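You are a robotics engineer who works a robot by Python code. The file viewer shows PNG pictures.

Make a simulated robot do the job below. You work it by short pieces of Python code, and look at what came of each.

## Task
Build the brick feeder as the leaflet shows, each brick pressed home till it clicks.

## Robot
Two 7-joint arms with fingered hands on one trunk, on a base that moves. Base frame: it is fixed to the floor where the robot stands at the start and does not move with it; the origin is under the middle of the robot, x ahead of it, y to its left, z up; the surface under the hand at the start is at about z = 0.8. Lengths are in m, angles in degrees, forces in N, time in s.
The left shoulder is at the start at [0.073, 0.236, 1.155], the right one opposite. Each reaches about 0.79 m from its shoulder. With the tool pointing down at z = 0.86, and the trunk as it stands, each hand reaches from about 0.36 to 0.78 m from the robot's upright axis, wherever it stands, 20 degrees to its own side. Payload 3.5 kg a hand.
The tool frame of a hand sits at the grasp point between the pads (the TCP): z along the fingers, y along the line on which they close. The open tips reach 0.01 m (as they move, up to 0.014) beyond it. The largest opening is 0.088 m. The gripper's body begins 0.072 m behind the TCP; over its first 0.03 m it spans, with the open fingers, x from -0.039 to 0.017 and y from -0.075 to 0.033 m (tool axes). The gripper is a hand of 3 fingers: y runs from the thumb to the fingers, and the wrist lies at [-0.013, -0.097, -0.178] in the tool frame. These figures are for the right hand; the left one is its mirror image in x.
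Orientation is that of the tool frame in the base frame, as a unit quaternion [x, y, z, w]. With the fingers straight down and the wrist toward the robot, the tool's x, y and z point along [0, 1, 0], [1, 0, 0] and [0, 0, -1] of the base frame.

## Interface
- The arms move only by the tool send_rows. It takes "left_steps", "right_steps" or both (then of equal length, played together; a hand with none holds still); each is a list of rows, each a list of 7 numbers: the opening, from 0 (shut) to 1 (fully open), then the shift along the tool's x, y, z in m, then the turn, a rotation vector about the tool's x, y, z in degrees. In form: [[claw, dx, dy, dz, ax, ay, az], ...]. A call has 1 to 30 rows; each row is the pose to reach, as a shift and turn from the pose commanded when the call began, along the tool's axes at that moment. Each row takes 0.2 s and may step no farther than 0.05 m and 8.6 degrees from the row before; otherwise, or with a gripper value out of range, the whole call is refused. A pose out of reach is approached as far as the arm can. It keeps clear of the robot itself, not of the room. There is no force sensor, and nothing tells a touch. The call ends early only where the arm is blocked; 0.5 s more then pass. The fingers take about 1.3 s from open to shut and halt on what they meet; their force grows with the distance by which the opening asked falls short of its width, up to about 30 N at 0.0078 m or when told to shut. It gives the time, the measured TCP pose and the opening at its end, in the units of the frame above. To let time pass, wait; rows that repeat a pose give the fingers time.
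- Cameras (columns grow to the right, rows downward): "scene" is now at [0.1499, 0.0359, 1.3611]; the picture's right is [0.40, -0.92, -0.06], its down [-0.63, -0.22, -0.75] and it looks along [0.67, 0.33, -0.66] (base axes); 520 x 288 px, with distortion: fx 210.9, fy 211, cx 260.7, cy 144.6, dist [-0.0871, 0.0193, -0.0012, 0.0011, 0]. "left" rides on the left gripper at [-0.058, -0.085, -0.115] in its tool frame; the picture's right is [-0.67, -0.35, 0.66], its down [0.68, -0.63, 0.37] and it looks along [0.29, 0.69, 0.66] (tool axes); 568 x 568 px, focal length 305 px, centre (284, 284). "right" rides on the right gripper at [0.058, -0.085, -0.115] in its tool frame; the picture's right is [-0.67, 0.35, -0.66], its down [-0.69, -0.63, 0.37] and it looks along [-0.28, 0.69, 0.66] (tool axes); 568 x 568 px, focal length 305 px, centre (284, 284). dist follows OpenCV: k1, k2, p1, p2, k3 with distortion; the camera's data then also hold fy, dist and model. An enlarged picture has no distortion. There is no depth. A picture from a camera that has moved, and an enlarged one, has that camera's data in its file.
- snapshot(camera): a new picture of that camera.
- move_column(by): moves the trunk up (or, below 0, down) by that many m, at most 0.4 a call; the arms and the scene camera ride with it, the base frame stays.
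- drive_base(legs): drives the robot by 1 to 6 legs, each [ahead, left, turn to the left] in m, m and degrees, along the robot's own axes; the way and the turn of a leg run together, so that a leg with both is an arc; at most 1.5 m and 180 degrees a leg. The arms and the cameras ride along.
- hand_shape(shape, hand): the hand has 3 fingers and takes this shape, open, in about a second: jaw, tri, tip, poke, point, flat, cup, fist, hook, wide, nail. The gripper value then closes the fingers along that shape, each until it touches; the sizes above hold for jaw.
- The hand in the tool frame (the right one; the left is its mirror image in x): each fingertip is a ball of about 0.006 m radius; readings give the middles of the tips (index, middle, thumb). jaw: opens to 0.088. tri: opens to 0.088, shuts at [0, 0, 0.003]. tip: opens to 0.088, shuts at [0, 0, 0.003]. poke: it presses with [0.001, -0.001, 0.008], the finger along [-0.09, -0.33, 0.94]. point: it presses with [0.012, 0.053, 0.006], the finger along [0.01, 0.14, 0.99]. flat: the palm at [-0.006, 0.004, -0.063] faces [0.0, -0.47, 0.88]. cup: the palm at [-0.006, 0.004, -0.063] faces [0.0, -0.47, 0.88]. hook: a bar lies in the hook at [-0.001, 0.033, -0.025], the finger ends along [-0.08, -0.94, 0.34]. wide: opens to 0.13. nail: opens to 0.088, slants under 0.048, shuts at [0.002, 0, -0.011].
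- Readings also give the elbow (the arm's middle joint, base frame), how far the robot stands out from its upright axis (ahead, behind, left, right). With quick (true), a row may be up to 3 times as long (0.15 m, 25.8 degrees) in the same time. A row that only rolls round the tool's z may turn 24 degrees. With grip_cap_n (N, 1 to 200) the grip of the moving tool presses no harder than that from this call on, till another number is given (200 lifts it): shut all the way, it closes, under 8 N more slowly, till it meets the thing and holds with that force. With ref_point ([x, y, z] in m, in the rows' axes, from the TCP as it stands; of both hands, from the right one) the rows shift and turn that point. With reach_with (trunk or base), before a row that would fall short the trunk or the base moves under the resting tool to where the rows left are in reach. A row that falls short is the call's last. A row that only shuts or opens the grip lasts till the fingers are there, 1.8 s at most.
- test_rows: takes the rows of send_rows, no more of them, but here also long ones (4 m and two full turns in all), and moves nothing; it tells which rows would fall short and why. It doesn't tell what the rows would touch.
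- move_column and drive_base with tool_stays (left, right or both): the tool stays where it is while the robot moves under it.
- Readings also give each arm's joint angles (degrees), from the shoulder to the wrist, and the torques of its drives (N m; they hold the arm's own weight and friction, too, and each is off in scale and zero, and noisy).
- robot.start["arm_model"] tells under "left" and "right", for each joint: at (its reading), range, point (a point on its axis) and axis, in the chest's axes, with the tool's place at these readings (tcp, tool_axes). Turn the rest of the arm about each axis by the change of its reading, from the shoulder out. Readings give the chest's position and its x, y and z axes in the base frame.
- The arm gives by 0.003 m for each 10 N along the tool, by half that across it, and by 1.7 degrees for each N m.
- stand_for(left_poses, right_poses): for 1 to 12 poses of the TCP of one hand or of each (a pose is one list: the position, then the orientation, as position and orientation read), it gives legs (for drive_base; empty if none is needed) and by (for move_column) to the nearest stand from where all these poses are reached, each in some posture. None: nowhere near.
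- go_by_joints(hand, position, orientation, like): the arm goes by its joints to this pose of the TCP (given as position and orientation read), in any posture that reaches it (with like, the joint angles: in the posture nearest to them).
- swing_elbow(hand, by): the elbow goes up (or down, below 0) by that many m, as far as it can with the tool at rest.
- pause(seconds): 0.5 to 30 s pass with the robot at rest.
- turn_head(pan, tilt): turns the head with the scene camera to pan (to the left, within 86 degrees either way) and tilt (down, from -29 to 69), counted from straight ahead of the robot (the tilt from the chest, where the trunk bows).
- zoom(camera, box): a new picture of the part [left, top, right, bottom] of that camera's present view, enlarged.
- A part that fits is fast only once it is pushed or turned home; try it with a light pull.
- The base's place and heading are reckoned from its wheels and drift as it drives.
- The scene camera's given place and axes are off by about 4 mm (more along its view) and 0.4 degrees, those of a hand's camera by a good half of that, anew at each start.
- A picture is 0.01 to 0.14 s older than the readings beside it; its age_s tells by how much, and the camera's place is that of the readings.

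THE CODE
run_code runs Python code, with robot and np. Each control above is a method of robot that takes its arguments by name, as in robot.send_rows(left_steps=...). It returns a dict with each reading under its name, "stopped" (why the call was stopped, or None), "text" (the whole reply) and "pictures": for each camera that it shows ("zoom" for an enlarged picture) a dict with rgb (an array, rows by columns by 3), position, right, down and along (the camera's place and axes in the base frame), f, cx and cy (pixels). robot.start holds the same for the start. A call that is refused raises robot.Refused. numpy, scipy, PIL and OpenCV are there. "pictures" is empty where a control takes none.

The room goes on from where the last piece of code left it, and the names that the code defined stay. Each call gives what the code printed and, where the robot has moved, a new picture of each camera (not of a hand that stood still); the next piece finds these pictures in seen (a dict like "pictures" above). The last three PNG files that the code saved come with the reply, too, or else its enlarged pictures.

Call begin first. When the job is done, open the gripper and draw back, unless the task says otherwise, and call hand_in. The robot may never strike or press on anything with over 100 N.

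Request:
begin()

```text
The code runs in /workdir/runs/start0.
clock: 0.0
left_position: [0.4825, 0.1586, 1.0298]
left_orientation: [0.707, 0.708, -0.001, -0.001]
left_grip_width: 0.0874
left_shape: jaw
left_fingertips: [[-0.0037, 0.0489, 0.0025], [0.0091, 0.0495, 0.0032], [-0.0005, -0.0505, 0.0011]]
left_joint angles: [76.7, 63.6, -50.3, 125.5, 96.3, -112.3, 110.7]
left_joint torques: [11.58, 4.56, 4.99, 0.37, -0.27, 0.1, 0.07]
left_elbow: [0.2996, 0.4401, 1.1522]
right_position: [0.4374, -0.1415, 1.0684]
right_orientation: [0.707, 0.707, -0.001, 0.0]
right_grip_width: 0.0874
right_shape: jaw
right_fingertips: [[0.0053, 0.0488, 0.002], [-0.0083, 0.0499, 0.0035], [0.0002, -0.0508, 0.0009]]
right_joint angles: [101.0, 71.0, -69.8, 133.1, -140.0, 102.8, -125.3]
right_joint torques: [10.11, 2.92, 3.34, -1.32, -0.28, -0.17, 0.06]
right_elbow: [0.2814, -0.4326, 1.2496]
trunk travel left (down, up): [-0.225, 0.23]
robot x, y, heading: [0.0013, -0.0013, 0.0]
stands out: [0.547, 0.23, 0.507, 0.5]
chest position: [0.0153, 0.0001, 1.148]
chest axes: [[0.9897, 0.0, -0.1429], [0.0, 1.0, -0.0001], [0.1429, 0.0001, 0.9897]]
head pan, tilt: [23.5, 33.9]
at 0 s; pictures: scene, right, left
```

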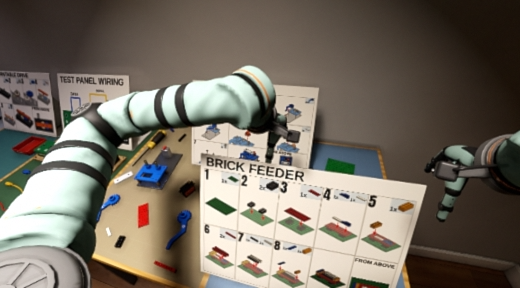

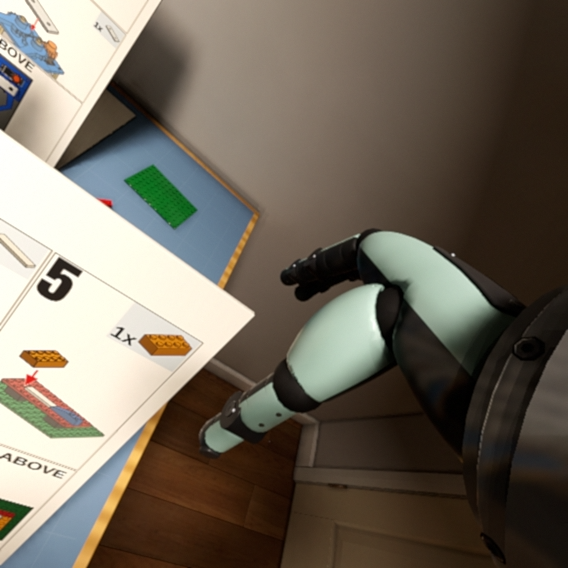

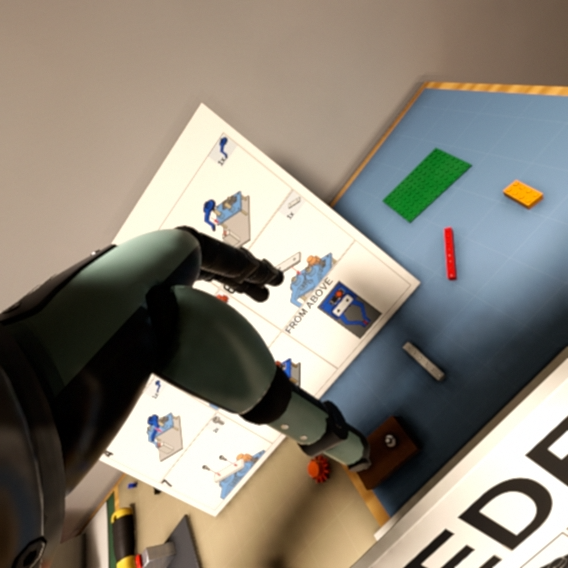

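```python
import numpy as np, cv2
from PIL import Image
print({k:(v if k not in('pictures',) else None) for k,v in robot.start.items()})
r=robot.zoom(camera='scene',box=[190,140,430,288])
print(r['text'])
```

```text
{'stopped': None, 'text': 'clock: 0.0\nleft_position: [0.4825, 0.1586, 1.0298]\nleft_orientation: [0.707, 0.708, -0.001, -0.001]\nleft_grip_width: 0.0874\nleft_shape: jaw\nleft_fingertips: [[-0.0037, 0.0489, 0.0025], [0.0091, 0.0495, 0.0032], [-0.0005, -0.0505, 0.0011]]\nleft_joint angles: [76.7, 63.6, -50.3, 125.5, 96.3, -112.3, 110.7]\nleft_joint torques: [11.58, 4.56, 4.99, 0.37, -0.27, 0.1, 0.07]\nleft_elbow: [0.2996, 0.4401, 1.1522]\nright_position: [0.4374, -0.1415, 1.0684]\nright_orientation: [0.707, 0.707, -0.001, 0.0]\nright_grip_width: 0.0874\nright_shape: jaw\nright_fingertips: [[0.0053, 0.0488, 0.002], [-0.0083, 0.0499, 0.0035], [0.0002, -0.0508, 0.0009]]\nright_joint angles: [101.0, 71.0, -69.8, 133.1, -140.0, 102.8, -125.3]\nright_joint torques: [10.11, 2.92, 3.34, -1.32, -0.28, -0.17, 0.06]\nright_elbow: [0.2814, -0.4326, 1.2496]\ntrunk travel left (down, up): [-0.225, 0.23]\nrobot x, y, heading: [0.0013, -0.0013, 0.0]\nstands out: [0.547, 0.23, 0.507, 0.5]\nchest position: [0.0153, 0.0001, 1.148]\nchest axes: [[0.9897, 0.0, -0.1429], [0.0, 1.0, -0.0001], [0.1429, 0.0001, 0.9897]]\nhead pan, tilt: [23.5, 33.9]', 'clock': 0.0, 'left_position': [0.4825, 0.1586, 1.0298], 'left_orientation': [0.707, 0.708, -0.001, -0.001], 'left_grip_width': 0.0874, 'left_shape': 'jaw', 'left_fingertips': [[-0.0037, 0.0489, 0.0025], [0.0091, 0.0495, 0.0032], [-0.0005, -0.0505, 0.0011]], 'left_joint angles': [76.7, 63.6, -50.3, 125.5, 96.3, -112.3, 110.7], 'left_joint torques': [11.58, 4.56, 4.99, 0.37, -0.27, 0.1, 0.07], 'left_elbow': [0.2996, 0.4401, 1.1522], 'right_position':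 [0.4374, -0.1415, 1.0684], 'right_orientation': [0.707, 0.707, -0.001, 0.0], 'right_grip_width': 0.0874, 'right_shape': 'jaw', 'right_fingertips': [[0.0053, 0.0488, 0.002], [-0.0083, 0.0499, 0.0035], [0.0002, -0.0508, 0.0009]], 'right_joint angles': [101.0, 71.0, -69.8, 133.1, -140.0, 102.8, -125.3], 'right_joint torques': [10.11, 2.92, 3.34, -1.32, -0.28, -0.17, 0.06], 'right_elbow': [0.2814, -0.4326, 1.2496], 'trunk travel left (down, up)': [-0.225, 0.23], 'robot x, y, heading': [0.0013, -0.0013, 0.0], 'stands out': [0.547, 0.23, 0.507, 0.5], 'chest position': [0.0153, 0.0001, 1.148], 'chest axes': [[0.9897, 0.0, -0.1429], [0.0, 1.0, -0.0001], [0.1429, 0.0001, 0.9897]], 'head pan, tilt': [23.5, 33.9], 'pictures': None, 'arm_model': {'left': {'at': [76.7, 63.56, -50.29, 125.49, 96.25, -112.28, 110.69], 'range': [[-66.0, 170.0], [-23.0, 147.0], [-147.0, 147.0], [2.0, 144.0], [-164.0, 164.0], [-164.0, 164.0], [-172.0, 172.0]], 'point': [[0.0362, 0.1729, 0.0008], [0.0555, 0.2358, 0.0155], [0.1162, 0.3025, 0.0214], [0.2776, 0.4393, 0.0441], [0.3205, 0.3578, 0.0711], [0.3536, 0.1711, 0.114], [0.3927, 0.1712, 0.0754]], 'axis': [[0.0009, -0.9553, -0.2956], [0.227, -0.2877, 0.9304], [-0.6713, -0.7384, -0.0645], [0.2761, -0.1684, -0.9463], [-0.1703, 0.9604, -0.2206], [-0.9254, 0.3051, -0.2247], [-0.7112, -0.0001, 0.703]], 'slides': [False, False, False, False, False, False, False], 'tcp': [0.4752, 0.1585, -0.0479], 'tool_axes': [[-0.0007, 1.0, -0.0006], [0.9895, 0.0008, 0.1449], [0.1449, -0.0005, -0.9895]]}, 'right': {'at': [100.98, 70.98, -69.79, 133.07, -139.98, 102.83, -125.35], 'range': [[-66.0, 170.0], [-23.0, 147.0], [-147.0, 147.0], [2.0, 144.0], [-164.0, 164.0], [-164.0, 164.0], [-172.0, 172.0]], 'point': [[0.0362, -0.1731, 0.0008], [0.0557, -0.2335, 0.0235], [0.108, -0.3001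, 0.0549], [0.2495, -0.4362, 0.1369], [0.2841, -0.3475, 0.1485], [0.3034, -0.1541, 0.145], [0.3425, -0.154, 0.1063]], 'axis': [[-0.0009, -0.9554, 0.2955], [0.1935, -0.29, -0.9373], [0.5788, -0.7376, 0.3477], [-0.4552, 0.0615, 0.8882], [0.099, 0.9949, -0.0182], [-0.1413, 0.5012, -0.8537], [0.711, 0.0005, -0.7032]], 'slides': [False, False, False, False, False, False, False], 'tcp': [0.4249, -0.1413, -0.017], 'tool_axes': [[-0.0004, 1.0, 0.0003], [0.9895, 0.0003, 0.1446], [0.1446, 0.0004, -0.9895]]}}}
1.80 times; it has an f, cx and cy of its own
at 0 s; pictures: 002_zoom.png
```

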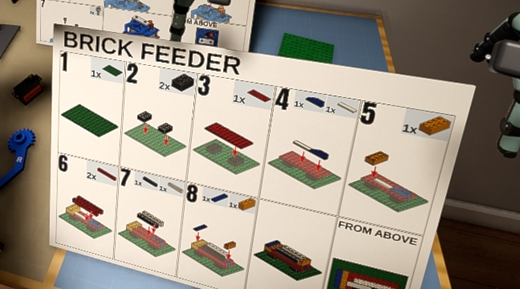

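```python
r=robot.turn_head(pan=5,tilt=50)
print(r['text'])
def save(p,name,scale=1):
    im=Image.fromarray(np.asarray(p['rgb']).astype(np.uint8))
    if scale!=1: im=im.resize((int(im.width*scale),int(im.height*scale)),Image.LANCZOS)
    im.save(name)
s=robot.snapshot(camera='scene')
print({k:v for k,v in s['pictures']['scene'].items() if k!='rgb'})
save(s['pictures']['scene'],'a.png',2.5)
```

```text
clock: 1.2
left_position: [0.4828, 0.1583, 1.0302]
left_orientation: [0.707, 0.708, -0.001, -0.001]
left_grip_width: 0.0874
left_shape: jaw
left_fingertips: [[-0.0037, 0.0489, 0.0025], [0.0091, 0.0495, 0.0032], [-0.0005, -0.0505, 0.0011]]
left_joint angles: [76.8, 63.5, -50.3, 125.4, 96.4, -112.3, 110.7]
left_joint torques: [11.7, 4.59, 5.01, 0.49, -0.29, 0.08, 0.09]
left_elbow: [0.2996, 0.4401, 1.1522]
right_position: [0.4377, -0.1419, 1.068]
right_orientation: [0.707, 0.707, -0.001, 0.0]
right_grip_width: 0.0874
right_shape: jaw
right_fingertips: [[0.0053, 0.0488, 0.002], [-0.0083, 0.0499, 0.0035], [0.0002, -0.0508, 0.0009]]
right_joint angles: [100.9, 71.0, -69.8, 133.0, -140.0, 102.7, -125.4]
right_joint torques: [10.1, 2.83, 3.64, -1.19, -0.25, -0.19, 0.12]
right_elbow: [0.2814, -0.4326, 1.2496]
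trunk travel left (down, up): [-0.225, 0.23]
robot x, y, heading: [0.0013, -0.0013, 0.0]
stands out: [0.547, 0.23, 0.507, 0.5]
chest position: [0.0153, 0.0001, 1.148]
chest axes: [[0.9897, 0.0, -0.1429], [0.0, 1.0, -0.0001], [0.1429, 0.0001, 0.9897]]
head pan, tilt: [4.9, 50.0]
{'position': array([0.1418, 0.0068, 1.3383]), 'right': array([ 0.0853, -0.9963, -0.0122]), 'down': array([-0.8476, -0.0661, -0.5265]), 'along': array([ 0.5237,  0.0553, -0.8501]), 'f': 210.9, 'cx': 260.7, 'cy': 144.6, 'fy': 211.0, 'dist': array([-0.0871,  0.0193, -0.0012,  0.0011,  0.    ]), 'model': 'radial', 'age_s': 0.085}
at 1 s; pictures: scene, a.png
```

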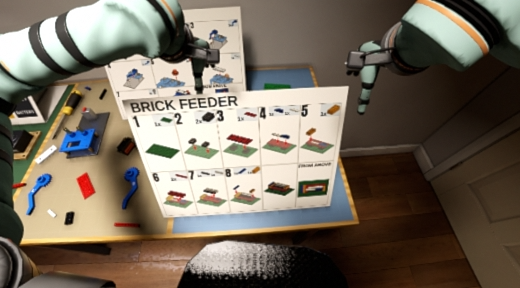

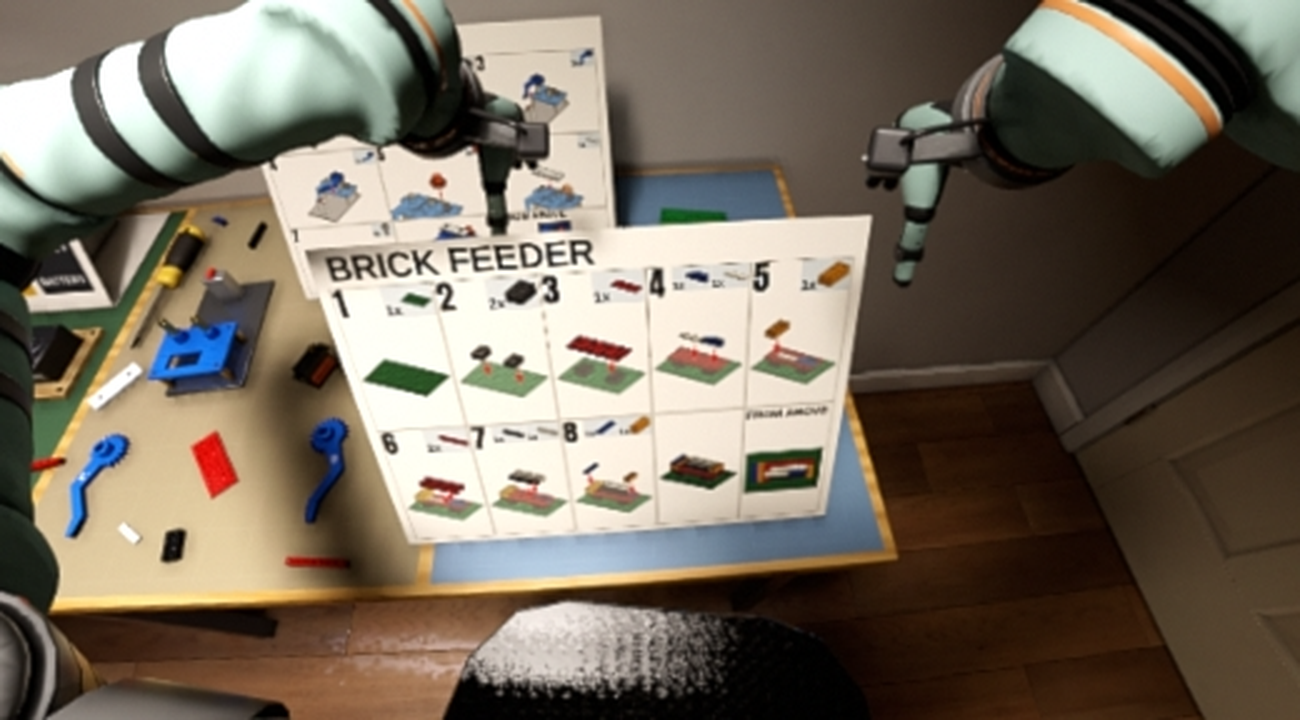

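```python
def zoom(cam,box,name=None,scale=1):
    r=robot.zoom(camera=cam,box=box)
    p=r['pictures']['zoom']
    if name: save(p,name,scale)
    return p
p=zoom('scene',[130,105,225,165],'z1.png',2)
print(p['rgb'].shape, p['f'])
p=zoom('scene',[210,100,305,160],'z2.png',2)
p=zoom('scene',[270,98,355,158],'z3.png',2)
```

```text
(289, 520, 3) 979.6
at 1 s; pictures: z1.png, z2.png, z3.png
```

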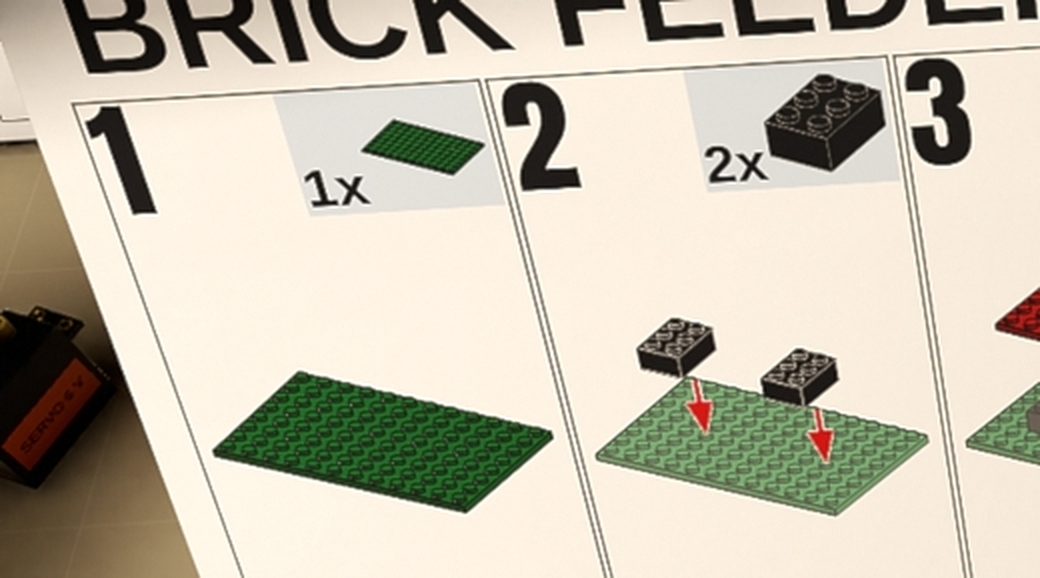

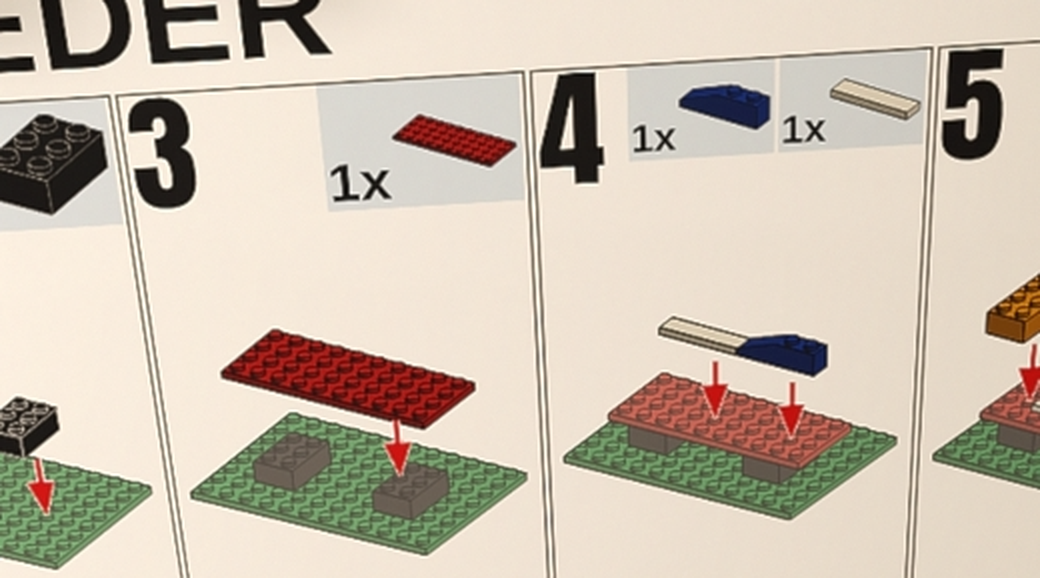

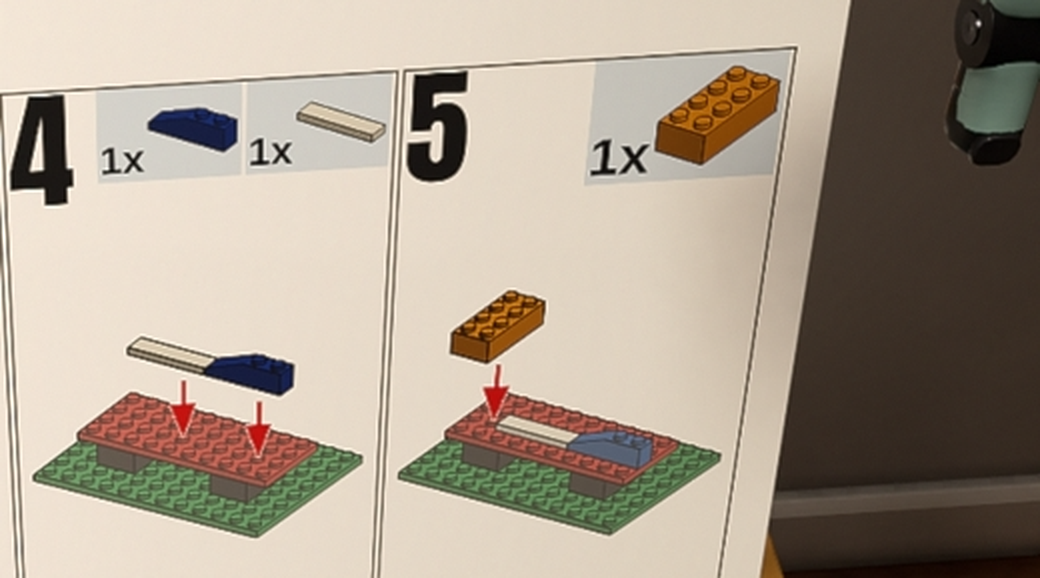

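```python
p=zoom('scene',[148,166,234,218],'z1.png',2.5)
p=zoom('scene',[215,162,301,214],'z2.png',2.5)
p=zoom('scene',[258,158,344,210],'z3.png',2.5)
```

```text
at 1 s; pictures: z1.png, z2.png, z3.png
```

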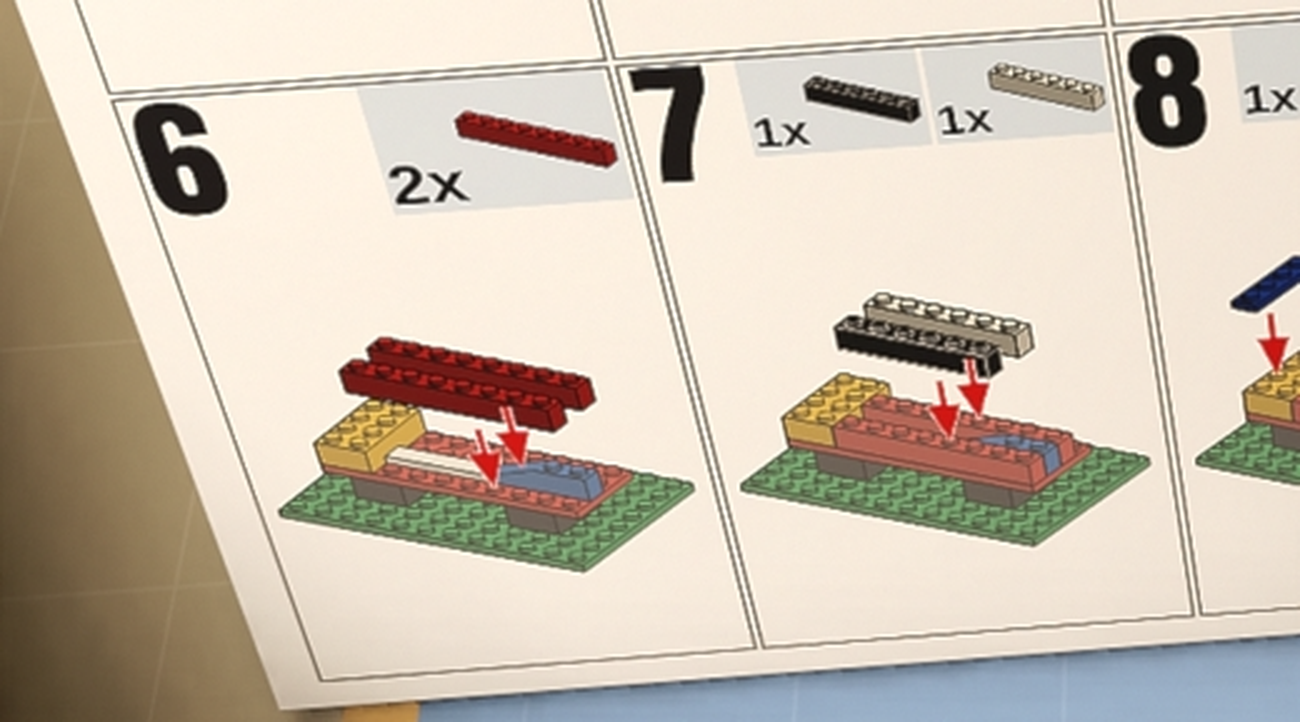

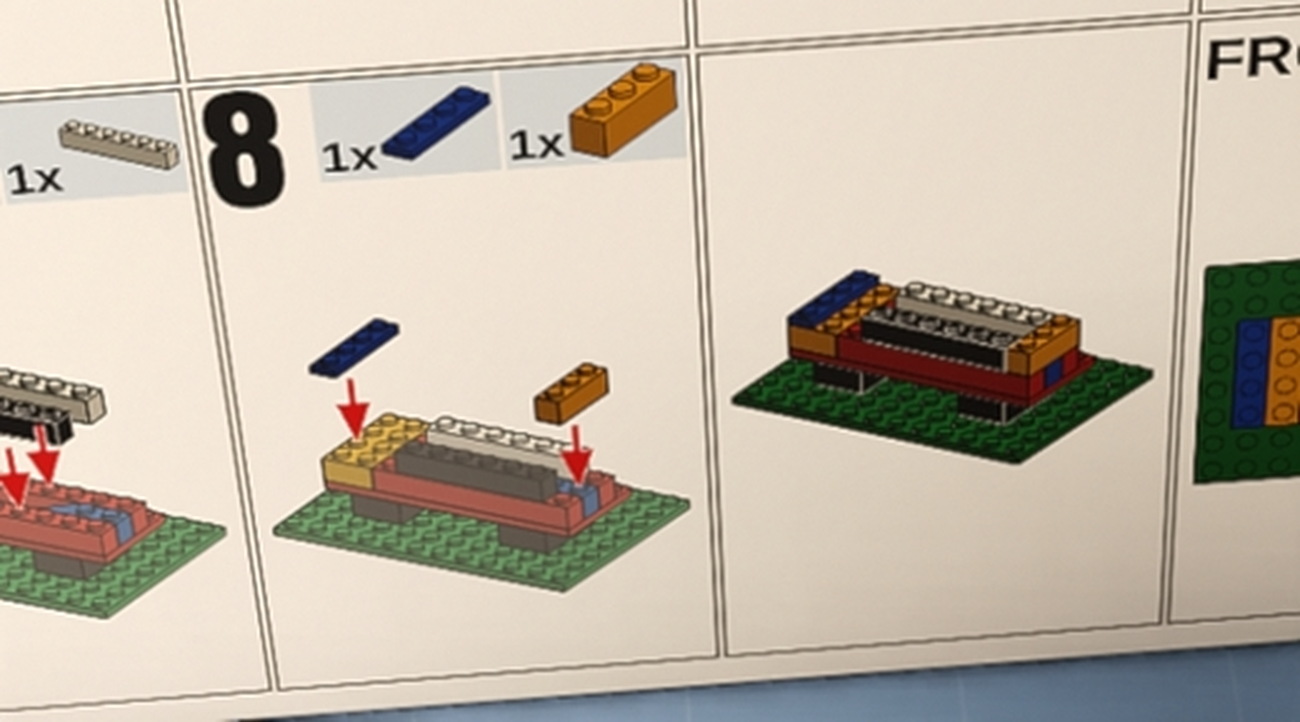

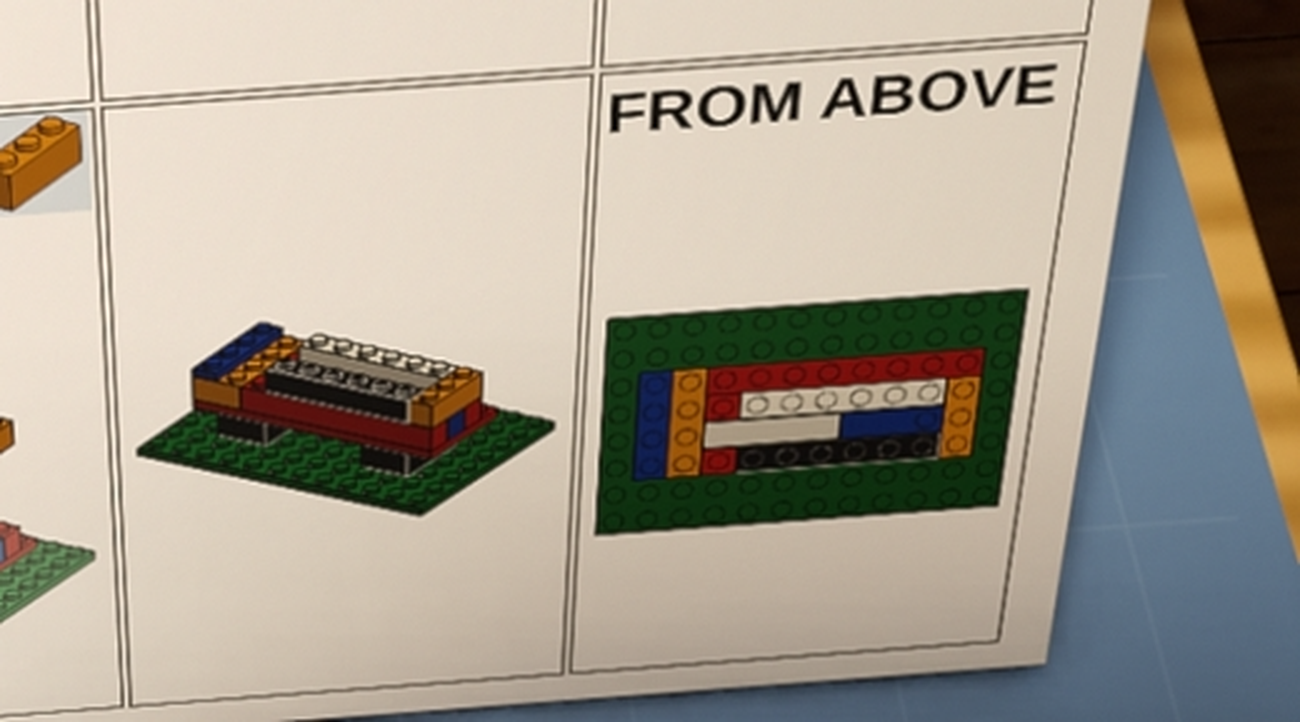

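```python
r=robot.turn_head(pan=50,tilt=50)
s=robot.snapshot(camera='scene')
save(s['pictures']['scene'],'a.png',2.5)
r=robot.turn_head(pan=80,tilt=35)
s=robot.snapshot(camera='scene')
save(s['pictures']['scene'],'b.png',2.5)
r=robot.turn_head(pan=-60,tilt=35)
s=robot.snapshot(camera='scene')
save(s['pictures']['scene'],'c.png',2.5)
```

```text
at 7 s; pictures: scene, a.png, b.png, c.png
```

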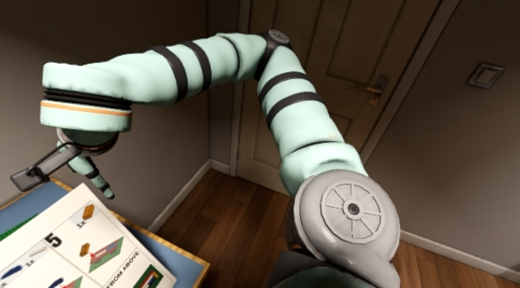

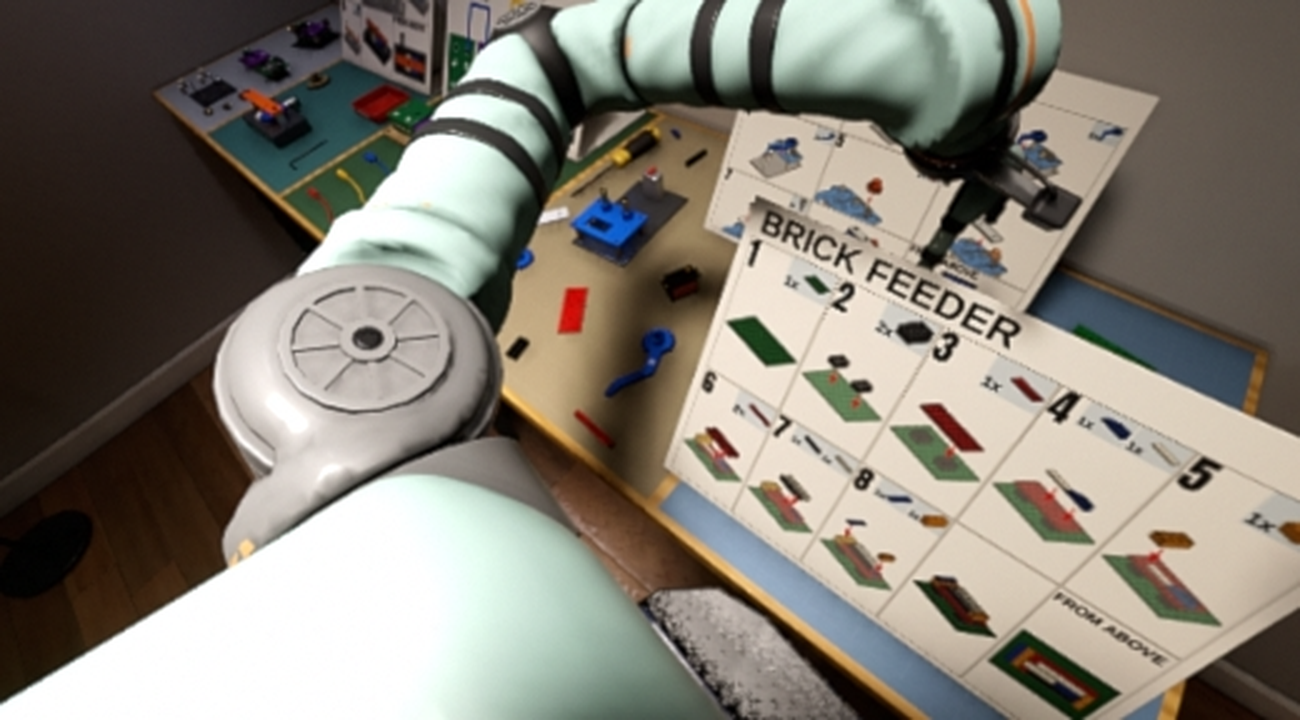

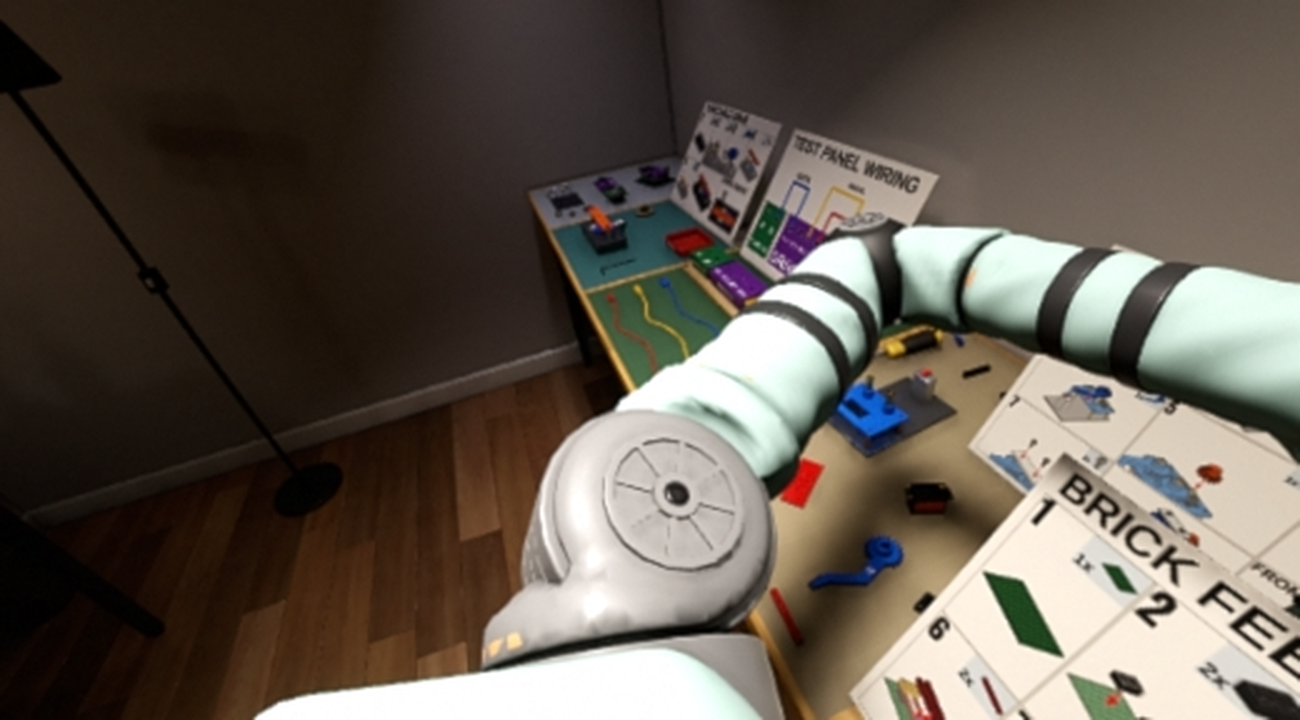

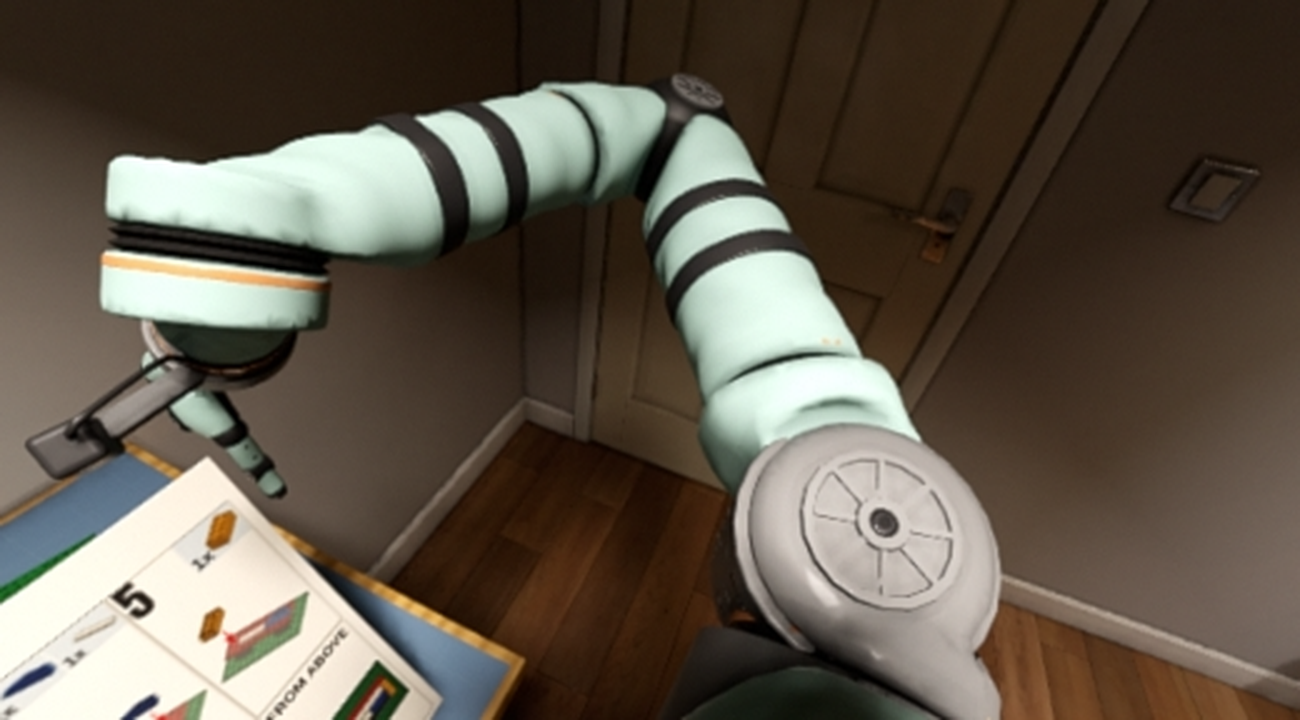

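```python
from scipy.spatial.transform import Rotation as Rot
def ray(p,u,v):
    x=(u-p['cx'])/p['f']; y=(v-p['cy'])/p.get('fy',p['f'])
    if p.get('dist') is not None:
        K=np.array([[p['f'],0,p['cx']],[0,p.get('fy',p['f']),p['cy']],[0,0,1]])
        x,y=cv2.undistortPoints(np.array([[[u,v]]],float),K,np.array(p['dist'])).ravel()
    d=x*np.array(p['right'])+y*np.array(p['down'])+np.array(p['along'])
    return np.array(p['position']),d/np.linalg.norm(d)
def onz(p,u,v,z=0.8):
    o,d=ray(p,u,v); return o+d*(z-o[2])/d[2]
def proj(p,P):
    P=np.atleast_2d(P)-np.array(p['position'])
    c=np.stack([P@np.array(p['right']),P@np.array(p['down']),P@np.array(p['along'])],1)
    x=c[:,0]/c[:,2]; y=c[:,1]/c[:,2]
    if p.get('dist') is not None:
        k1,k2,p1,p2,k3=p['dist']; r2=x*x+y*y; f=1+k1*r2+k2*r2**2+k3*r2**3
        x,y=x*f+2*p1*x*y+p2*(r2+2*x*x), y*f+p1*(r2+2*y*y)+2*p2*x*y
    return np.stack([x*p['f']+p['cx'],y*p.get('fy',p['f'])+p['cy']],1)
r=robot.move_column(by=0.22)
print(r['text'])
r=robot.turn_head(pan=15,tilt=50)
s=robot.snapshot(camera='scene'); sc0=s['pictures']['scene']
save(sc0,'a.png',2.5)
```

```text
clock: 9.9
left_position: [0.4828, 0.1586, 1.2495]
left_orientation: [0.707, 0.707, -0.002, -0.002]
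left_grip_width: 0.0874
left_shape: jaw
left_fingertips: [[-0.0037, 0.0489, 0.0025], [0.0091, 0.0495, 0.0032], [-0.0005, -0.0505, 0.0011]]
left_joint angles: [78.7, 62.0, -65.3, 115.6, 90.1, -96.1, 101.7]
left_joint torques: [13.17, 4.69, 5.56, 0.2, -0.23, 0.05, 0.09]
left_elbow: [0.2613, 0.4302, 1.4124]
right_position: [0.4379, -0.1413, 1.2862]
right_orientation: [0.707, 0.707, -0.002, -0.002]
right_grip_width: 0.0875
right_shape: jaw
right_fingertips: [[0.0053, 0.0488, 0.002], [-0.0083, 0.0499, 0.0035], [0.0002, -0.0508, 0.0009]]
right_joint angles: [99.2, 66.8, -81.7, 124.2, -135.8, 90.3, -123.3]
right_joint torques: [11.63, 3.24, 4.12, -1.49, -0.24, -0.1, 0.06]
right_elbow: [0.2467, -0.4237, 1.494]
trunk travel left (down, up): [-0.445, 0.01]
robot x, y, heading: [0.0013, -0.0013, 0.0]
stands out: [0.547, 0.23, 0.491, 0.491]
chest position: [-0.0265, 0.0002, 1.3732]
chest axes: [[1.0, 0.0, -0.0027], [0.0, 1.0, 0.0], [0.0027, 0.0, 1.0]]
head pan, tilt: [-60.0, 35.0]
at 12 s; pictures: scene, right, left, a.png
```

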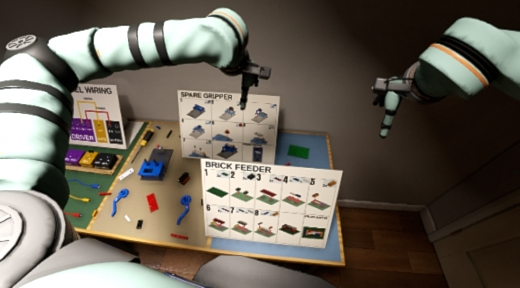

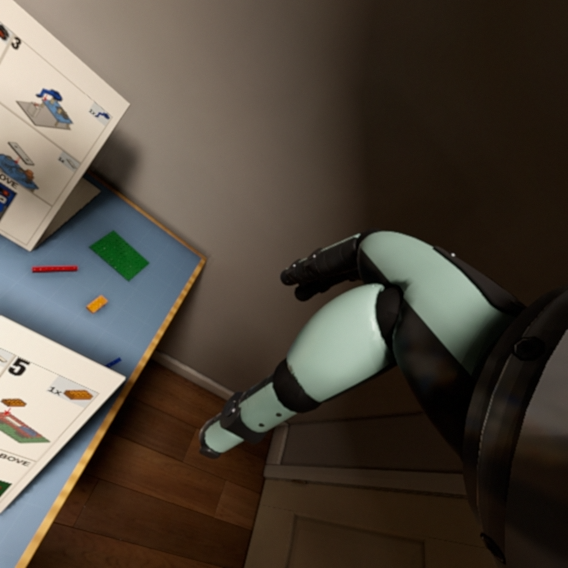

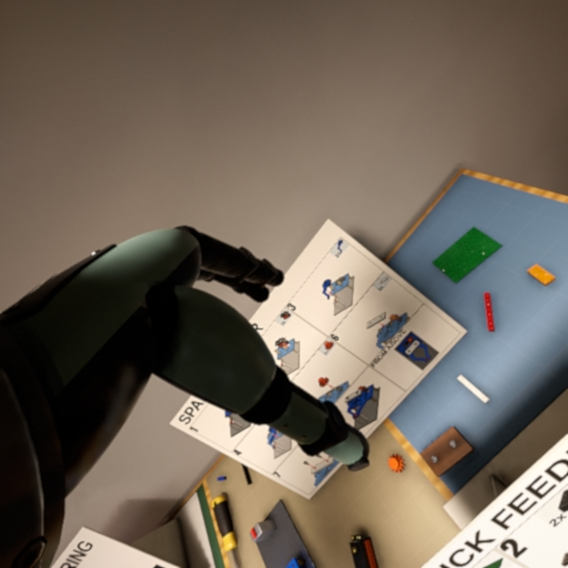

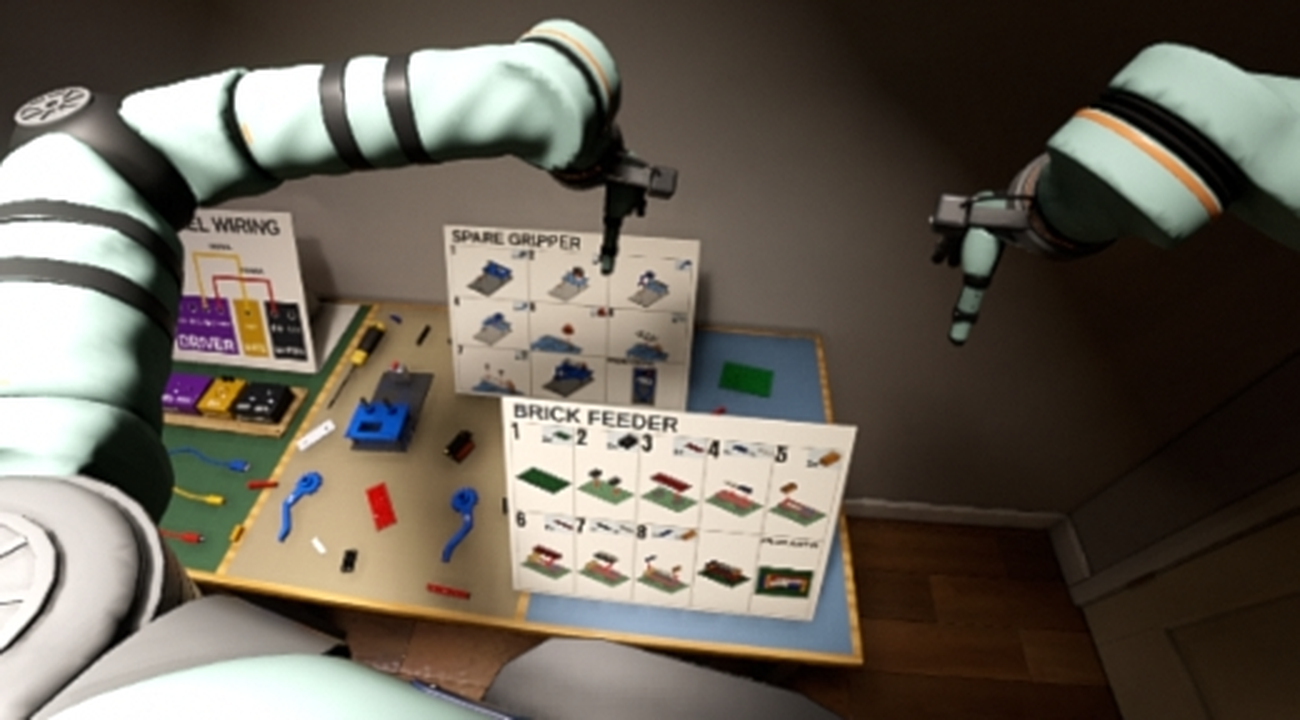

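```python
def topdown(p,x0,x1,y0,y1,z=0.8,res=0.001):
    # image up = +x, image right = -y
    xs=np.arange(x1,x0,-res); ys=np.arange(y1,y0,-res)
    X,Y=np.meshgrid(xs,ys,indexing='ij')
    uv=proj(p,np.stack([X.ravel(),Y.ravel(),np.full(X.size,z)],1)).astype(np.float32)
    im=cv2.remap(np.asarray(p['rgb']).astype(np.uint8),uv[:,0].reshape(X.shape),uv[:,1].reshape(X.shape),cv2.INTER_CUBIC)
    return im
def grid(im,x0,x1,y0,y1,res,step=0.1):
    im=im.copy()
    for x in np.arange(np.ceil(x0/step)*step,x1,step):
        r=int((x1-x)/res); cv2.line(im,(0,r),(12,r),(255,255,0),1); cv2.putText(im,'%.2f'%x,(14,r+4),0,0.4,(255,255,0),1)
    for y in np.arange(np.ceil(y0/step)*step,y1,step):
        c=int((y1-y)/res); cv2.line(im,(c,0),(c,12),(255,255,0),1); cv2.putText(im,'%.2f'%y,(c-14,24),0,0.4,(255,255,0),1)
    return im
B=(0.2,1.05,-0.3,0.95)
Image.fromarray(grid(topdown(sc0,*B,res=0.001),*B,0.001)).save('a.png')
p=zoom('scene',[80,150,210,250],'b.png',2.5)
p=zoom('scene',[120,115,210,165],'c.png',2.5)
```

```text
at 12 s; pictures: a.png, b.png, c.png
```

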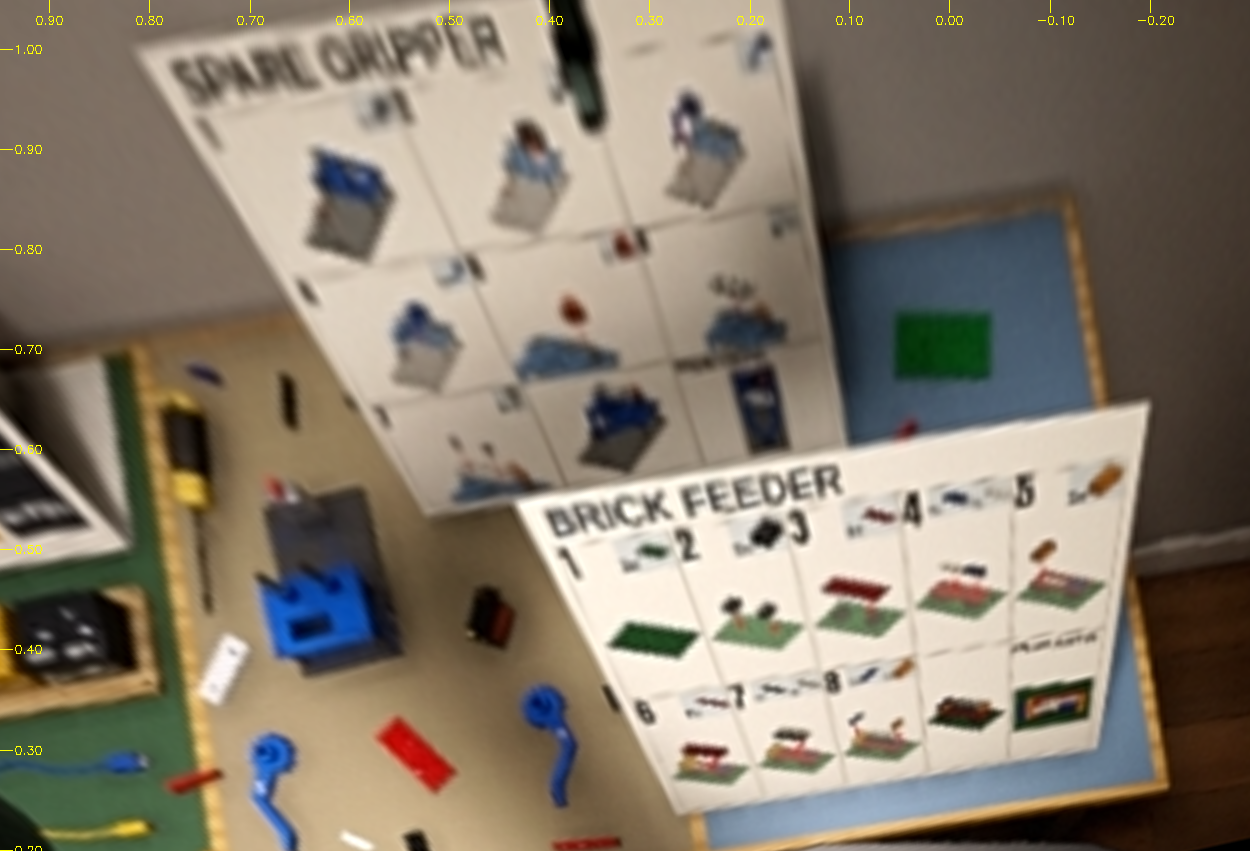

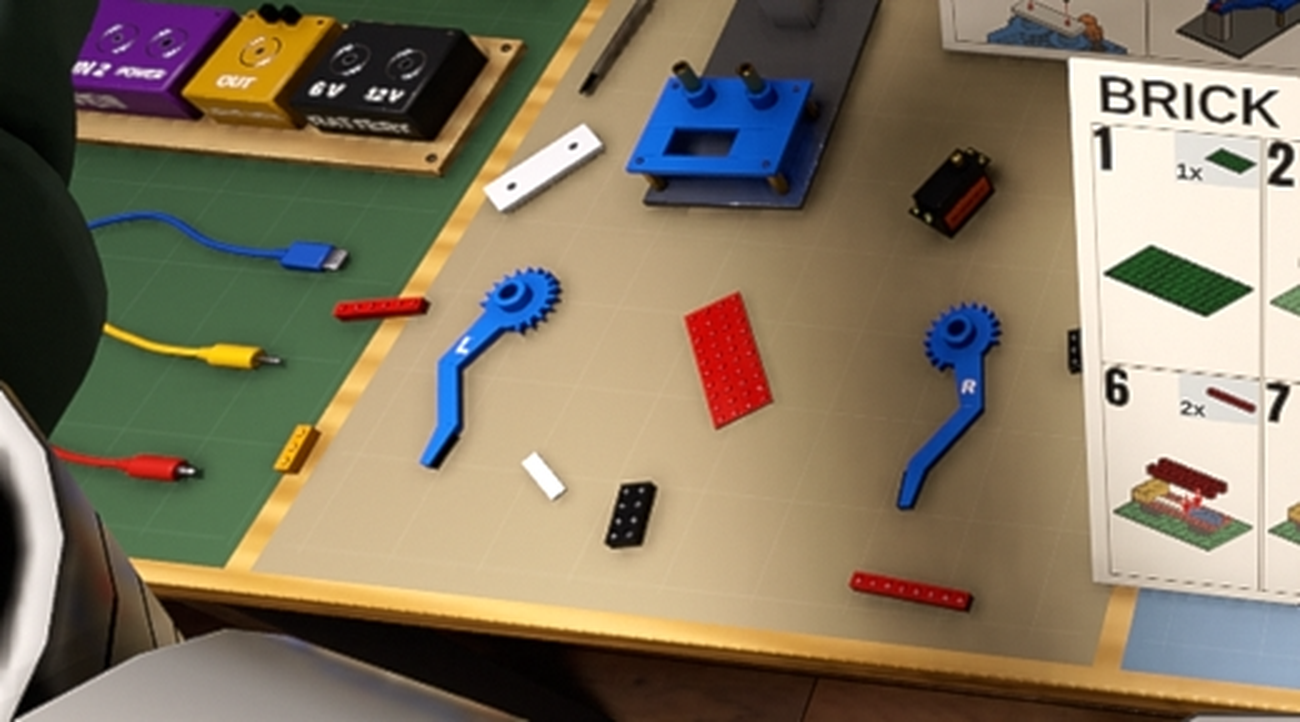

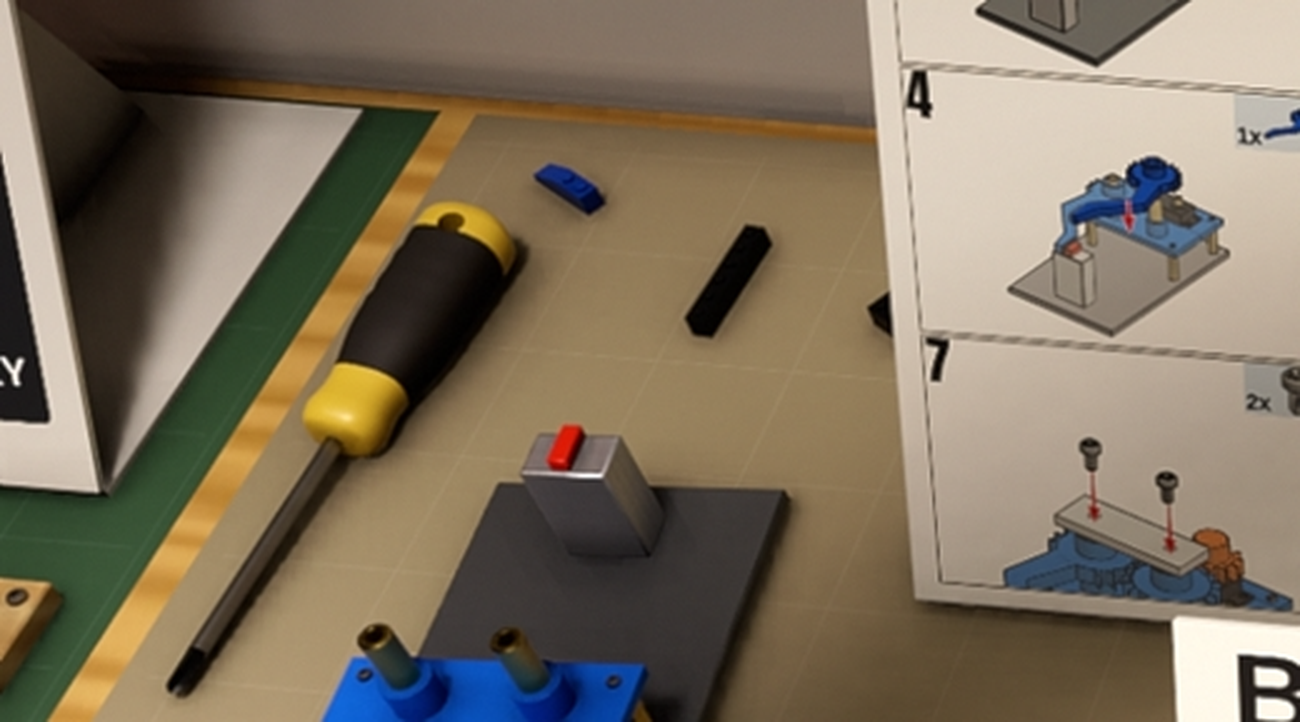

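```python
import time
sl=robot.snapshot(camera='left')['pictures']['left']; sr=robot.snapshot(camera='right')['pictures']['right']
print({k:v for k,v in sl.items() if k!='rgb'})
B=(0.3,0.95,-0.25,0.55)
Image.fromarray(grid(topdown(sl,*B,res=0.0007),*B,0.0007)).save('a.png')
Image.fromarray(grid(topdown(sr,*B,res=0.0007),*B,0.0007)).save('b.png')
import os; print(os.cpu_count())
```

```text
{'position': array([0.3982, 0.1002, 1.3656]), 'right': array([-0.3516, -0.67  , -0.6538]), 'down': array([-0.6313,  0.6854, -0.3628]), 'along': array([ 0.6913,  0.2852, -0.664 ]), 'f': 304.9, 'cx': 284.0, 'cy': 284.0, 'age_s': 0.085}
2
at 12 s; pictures: a.png, b.png
```

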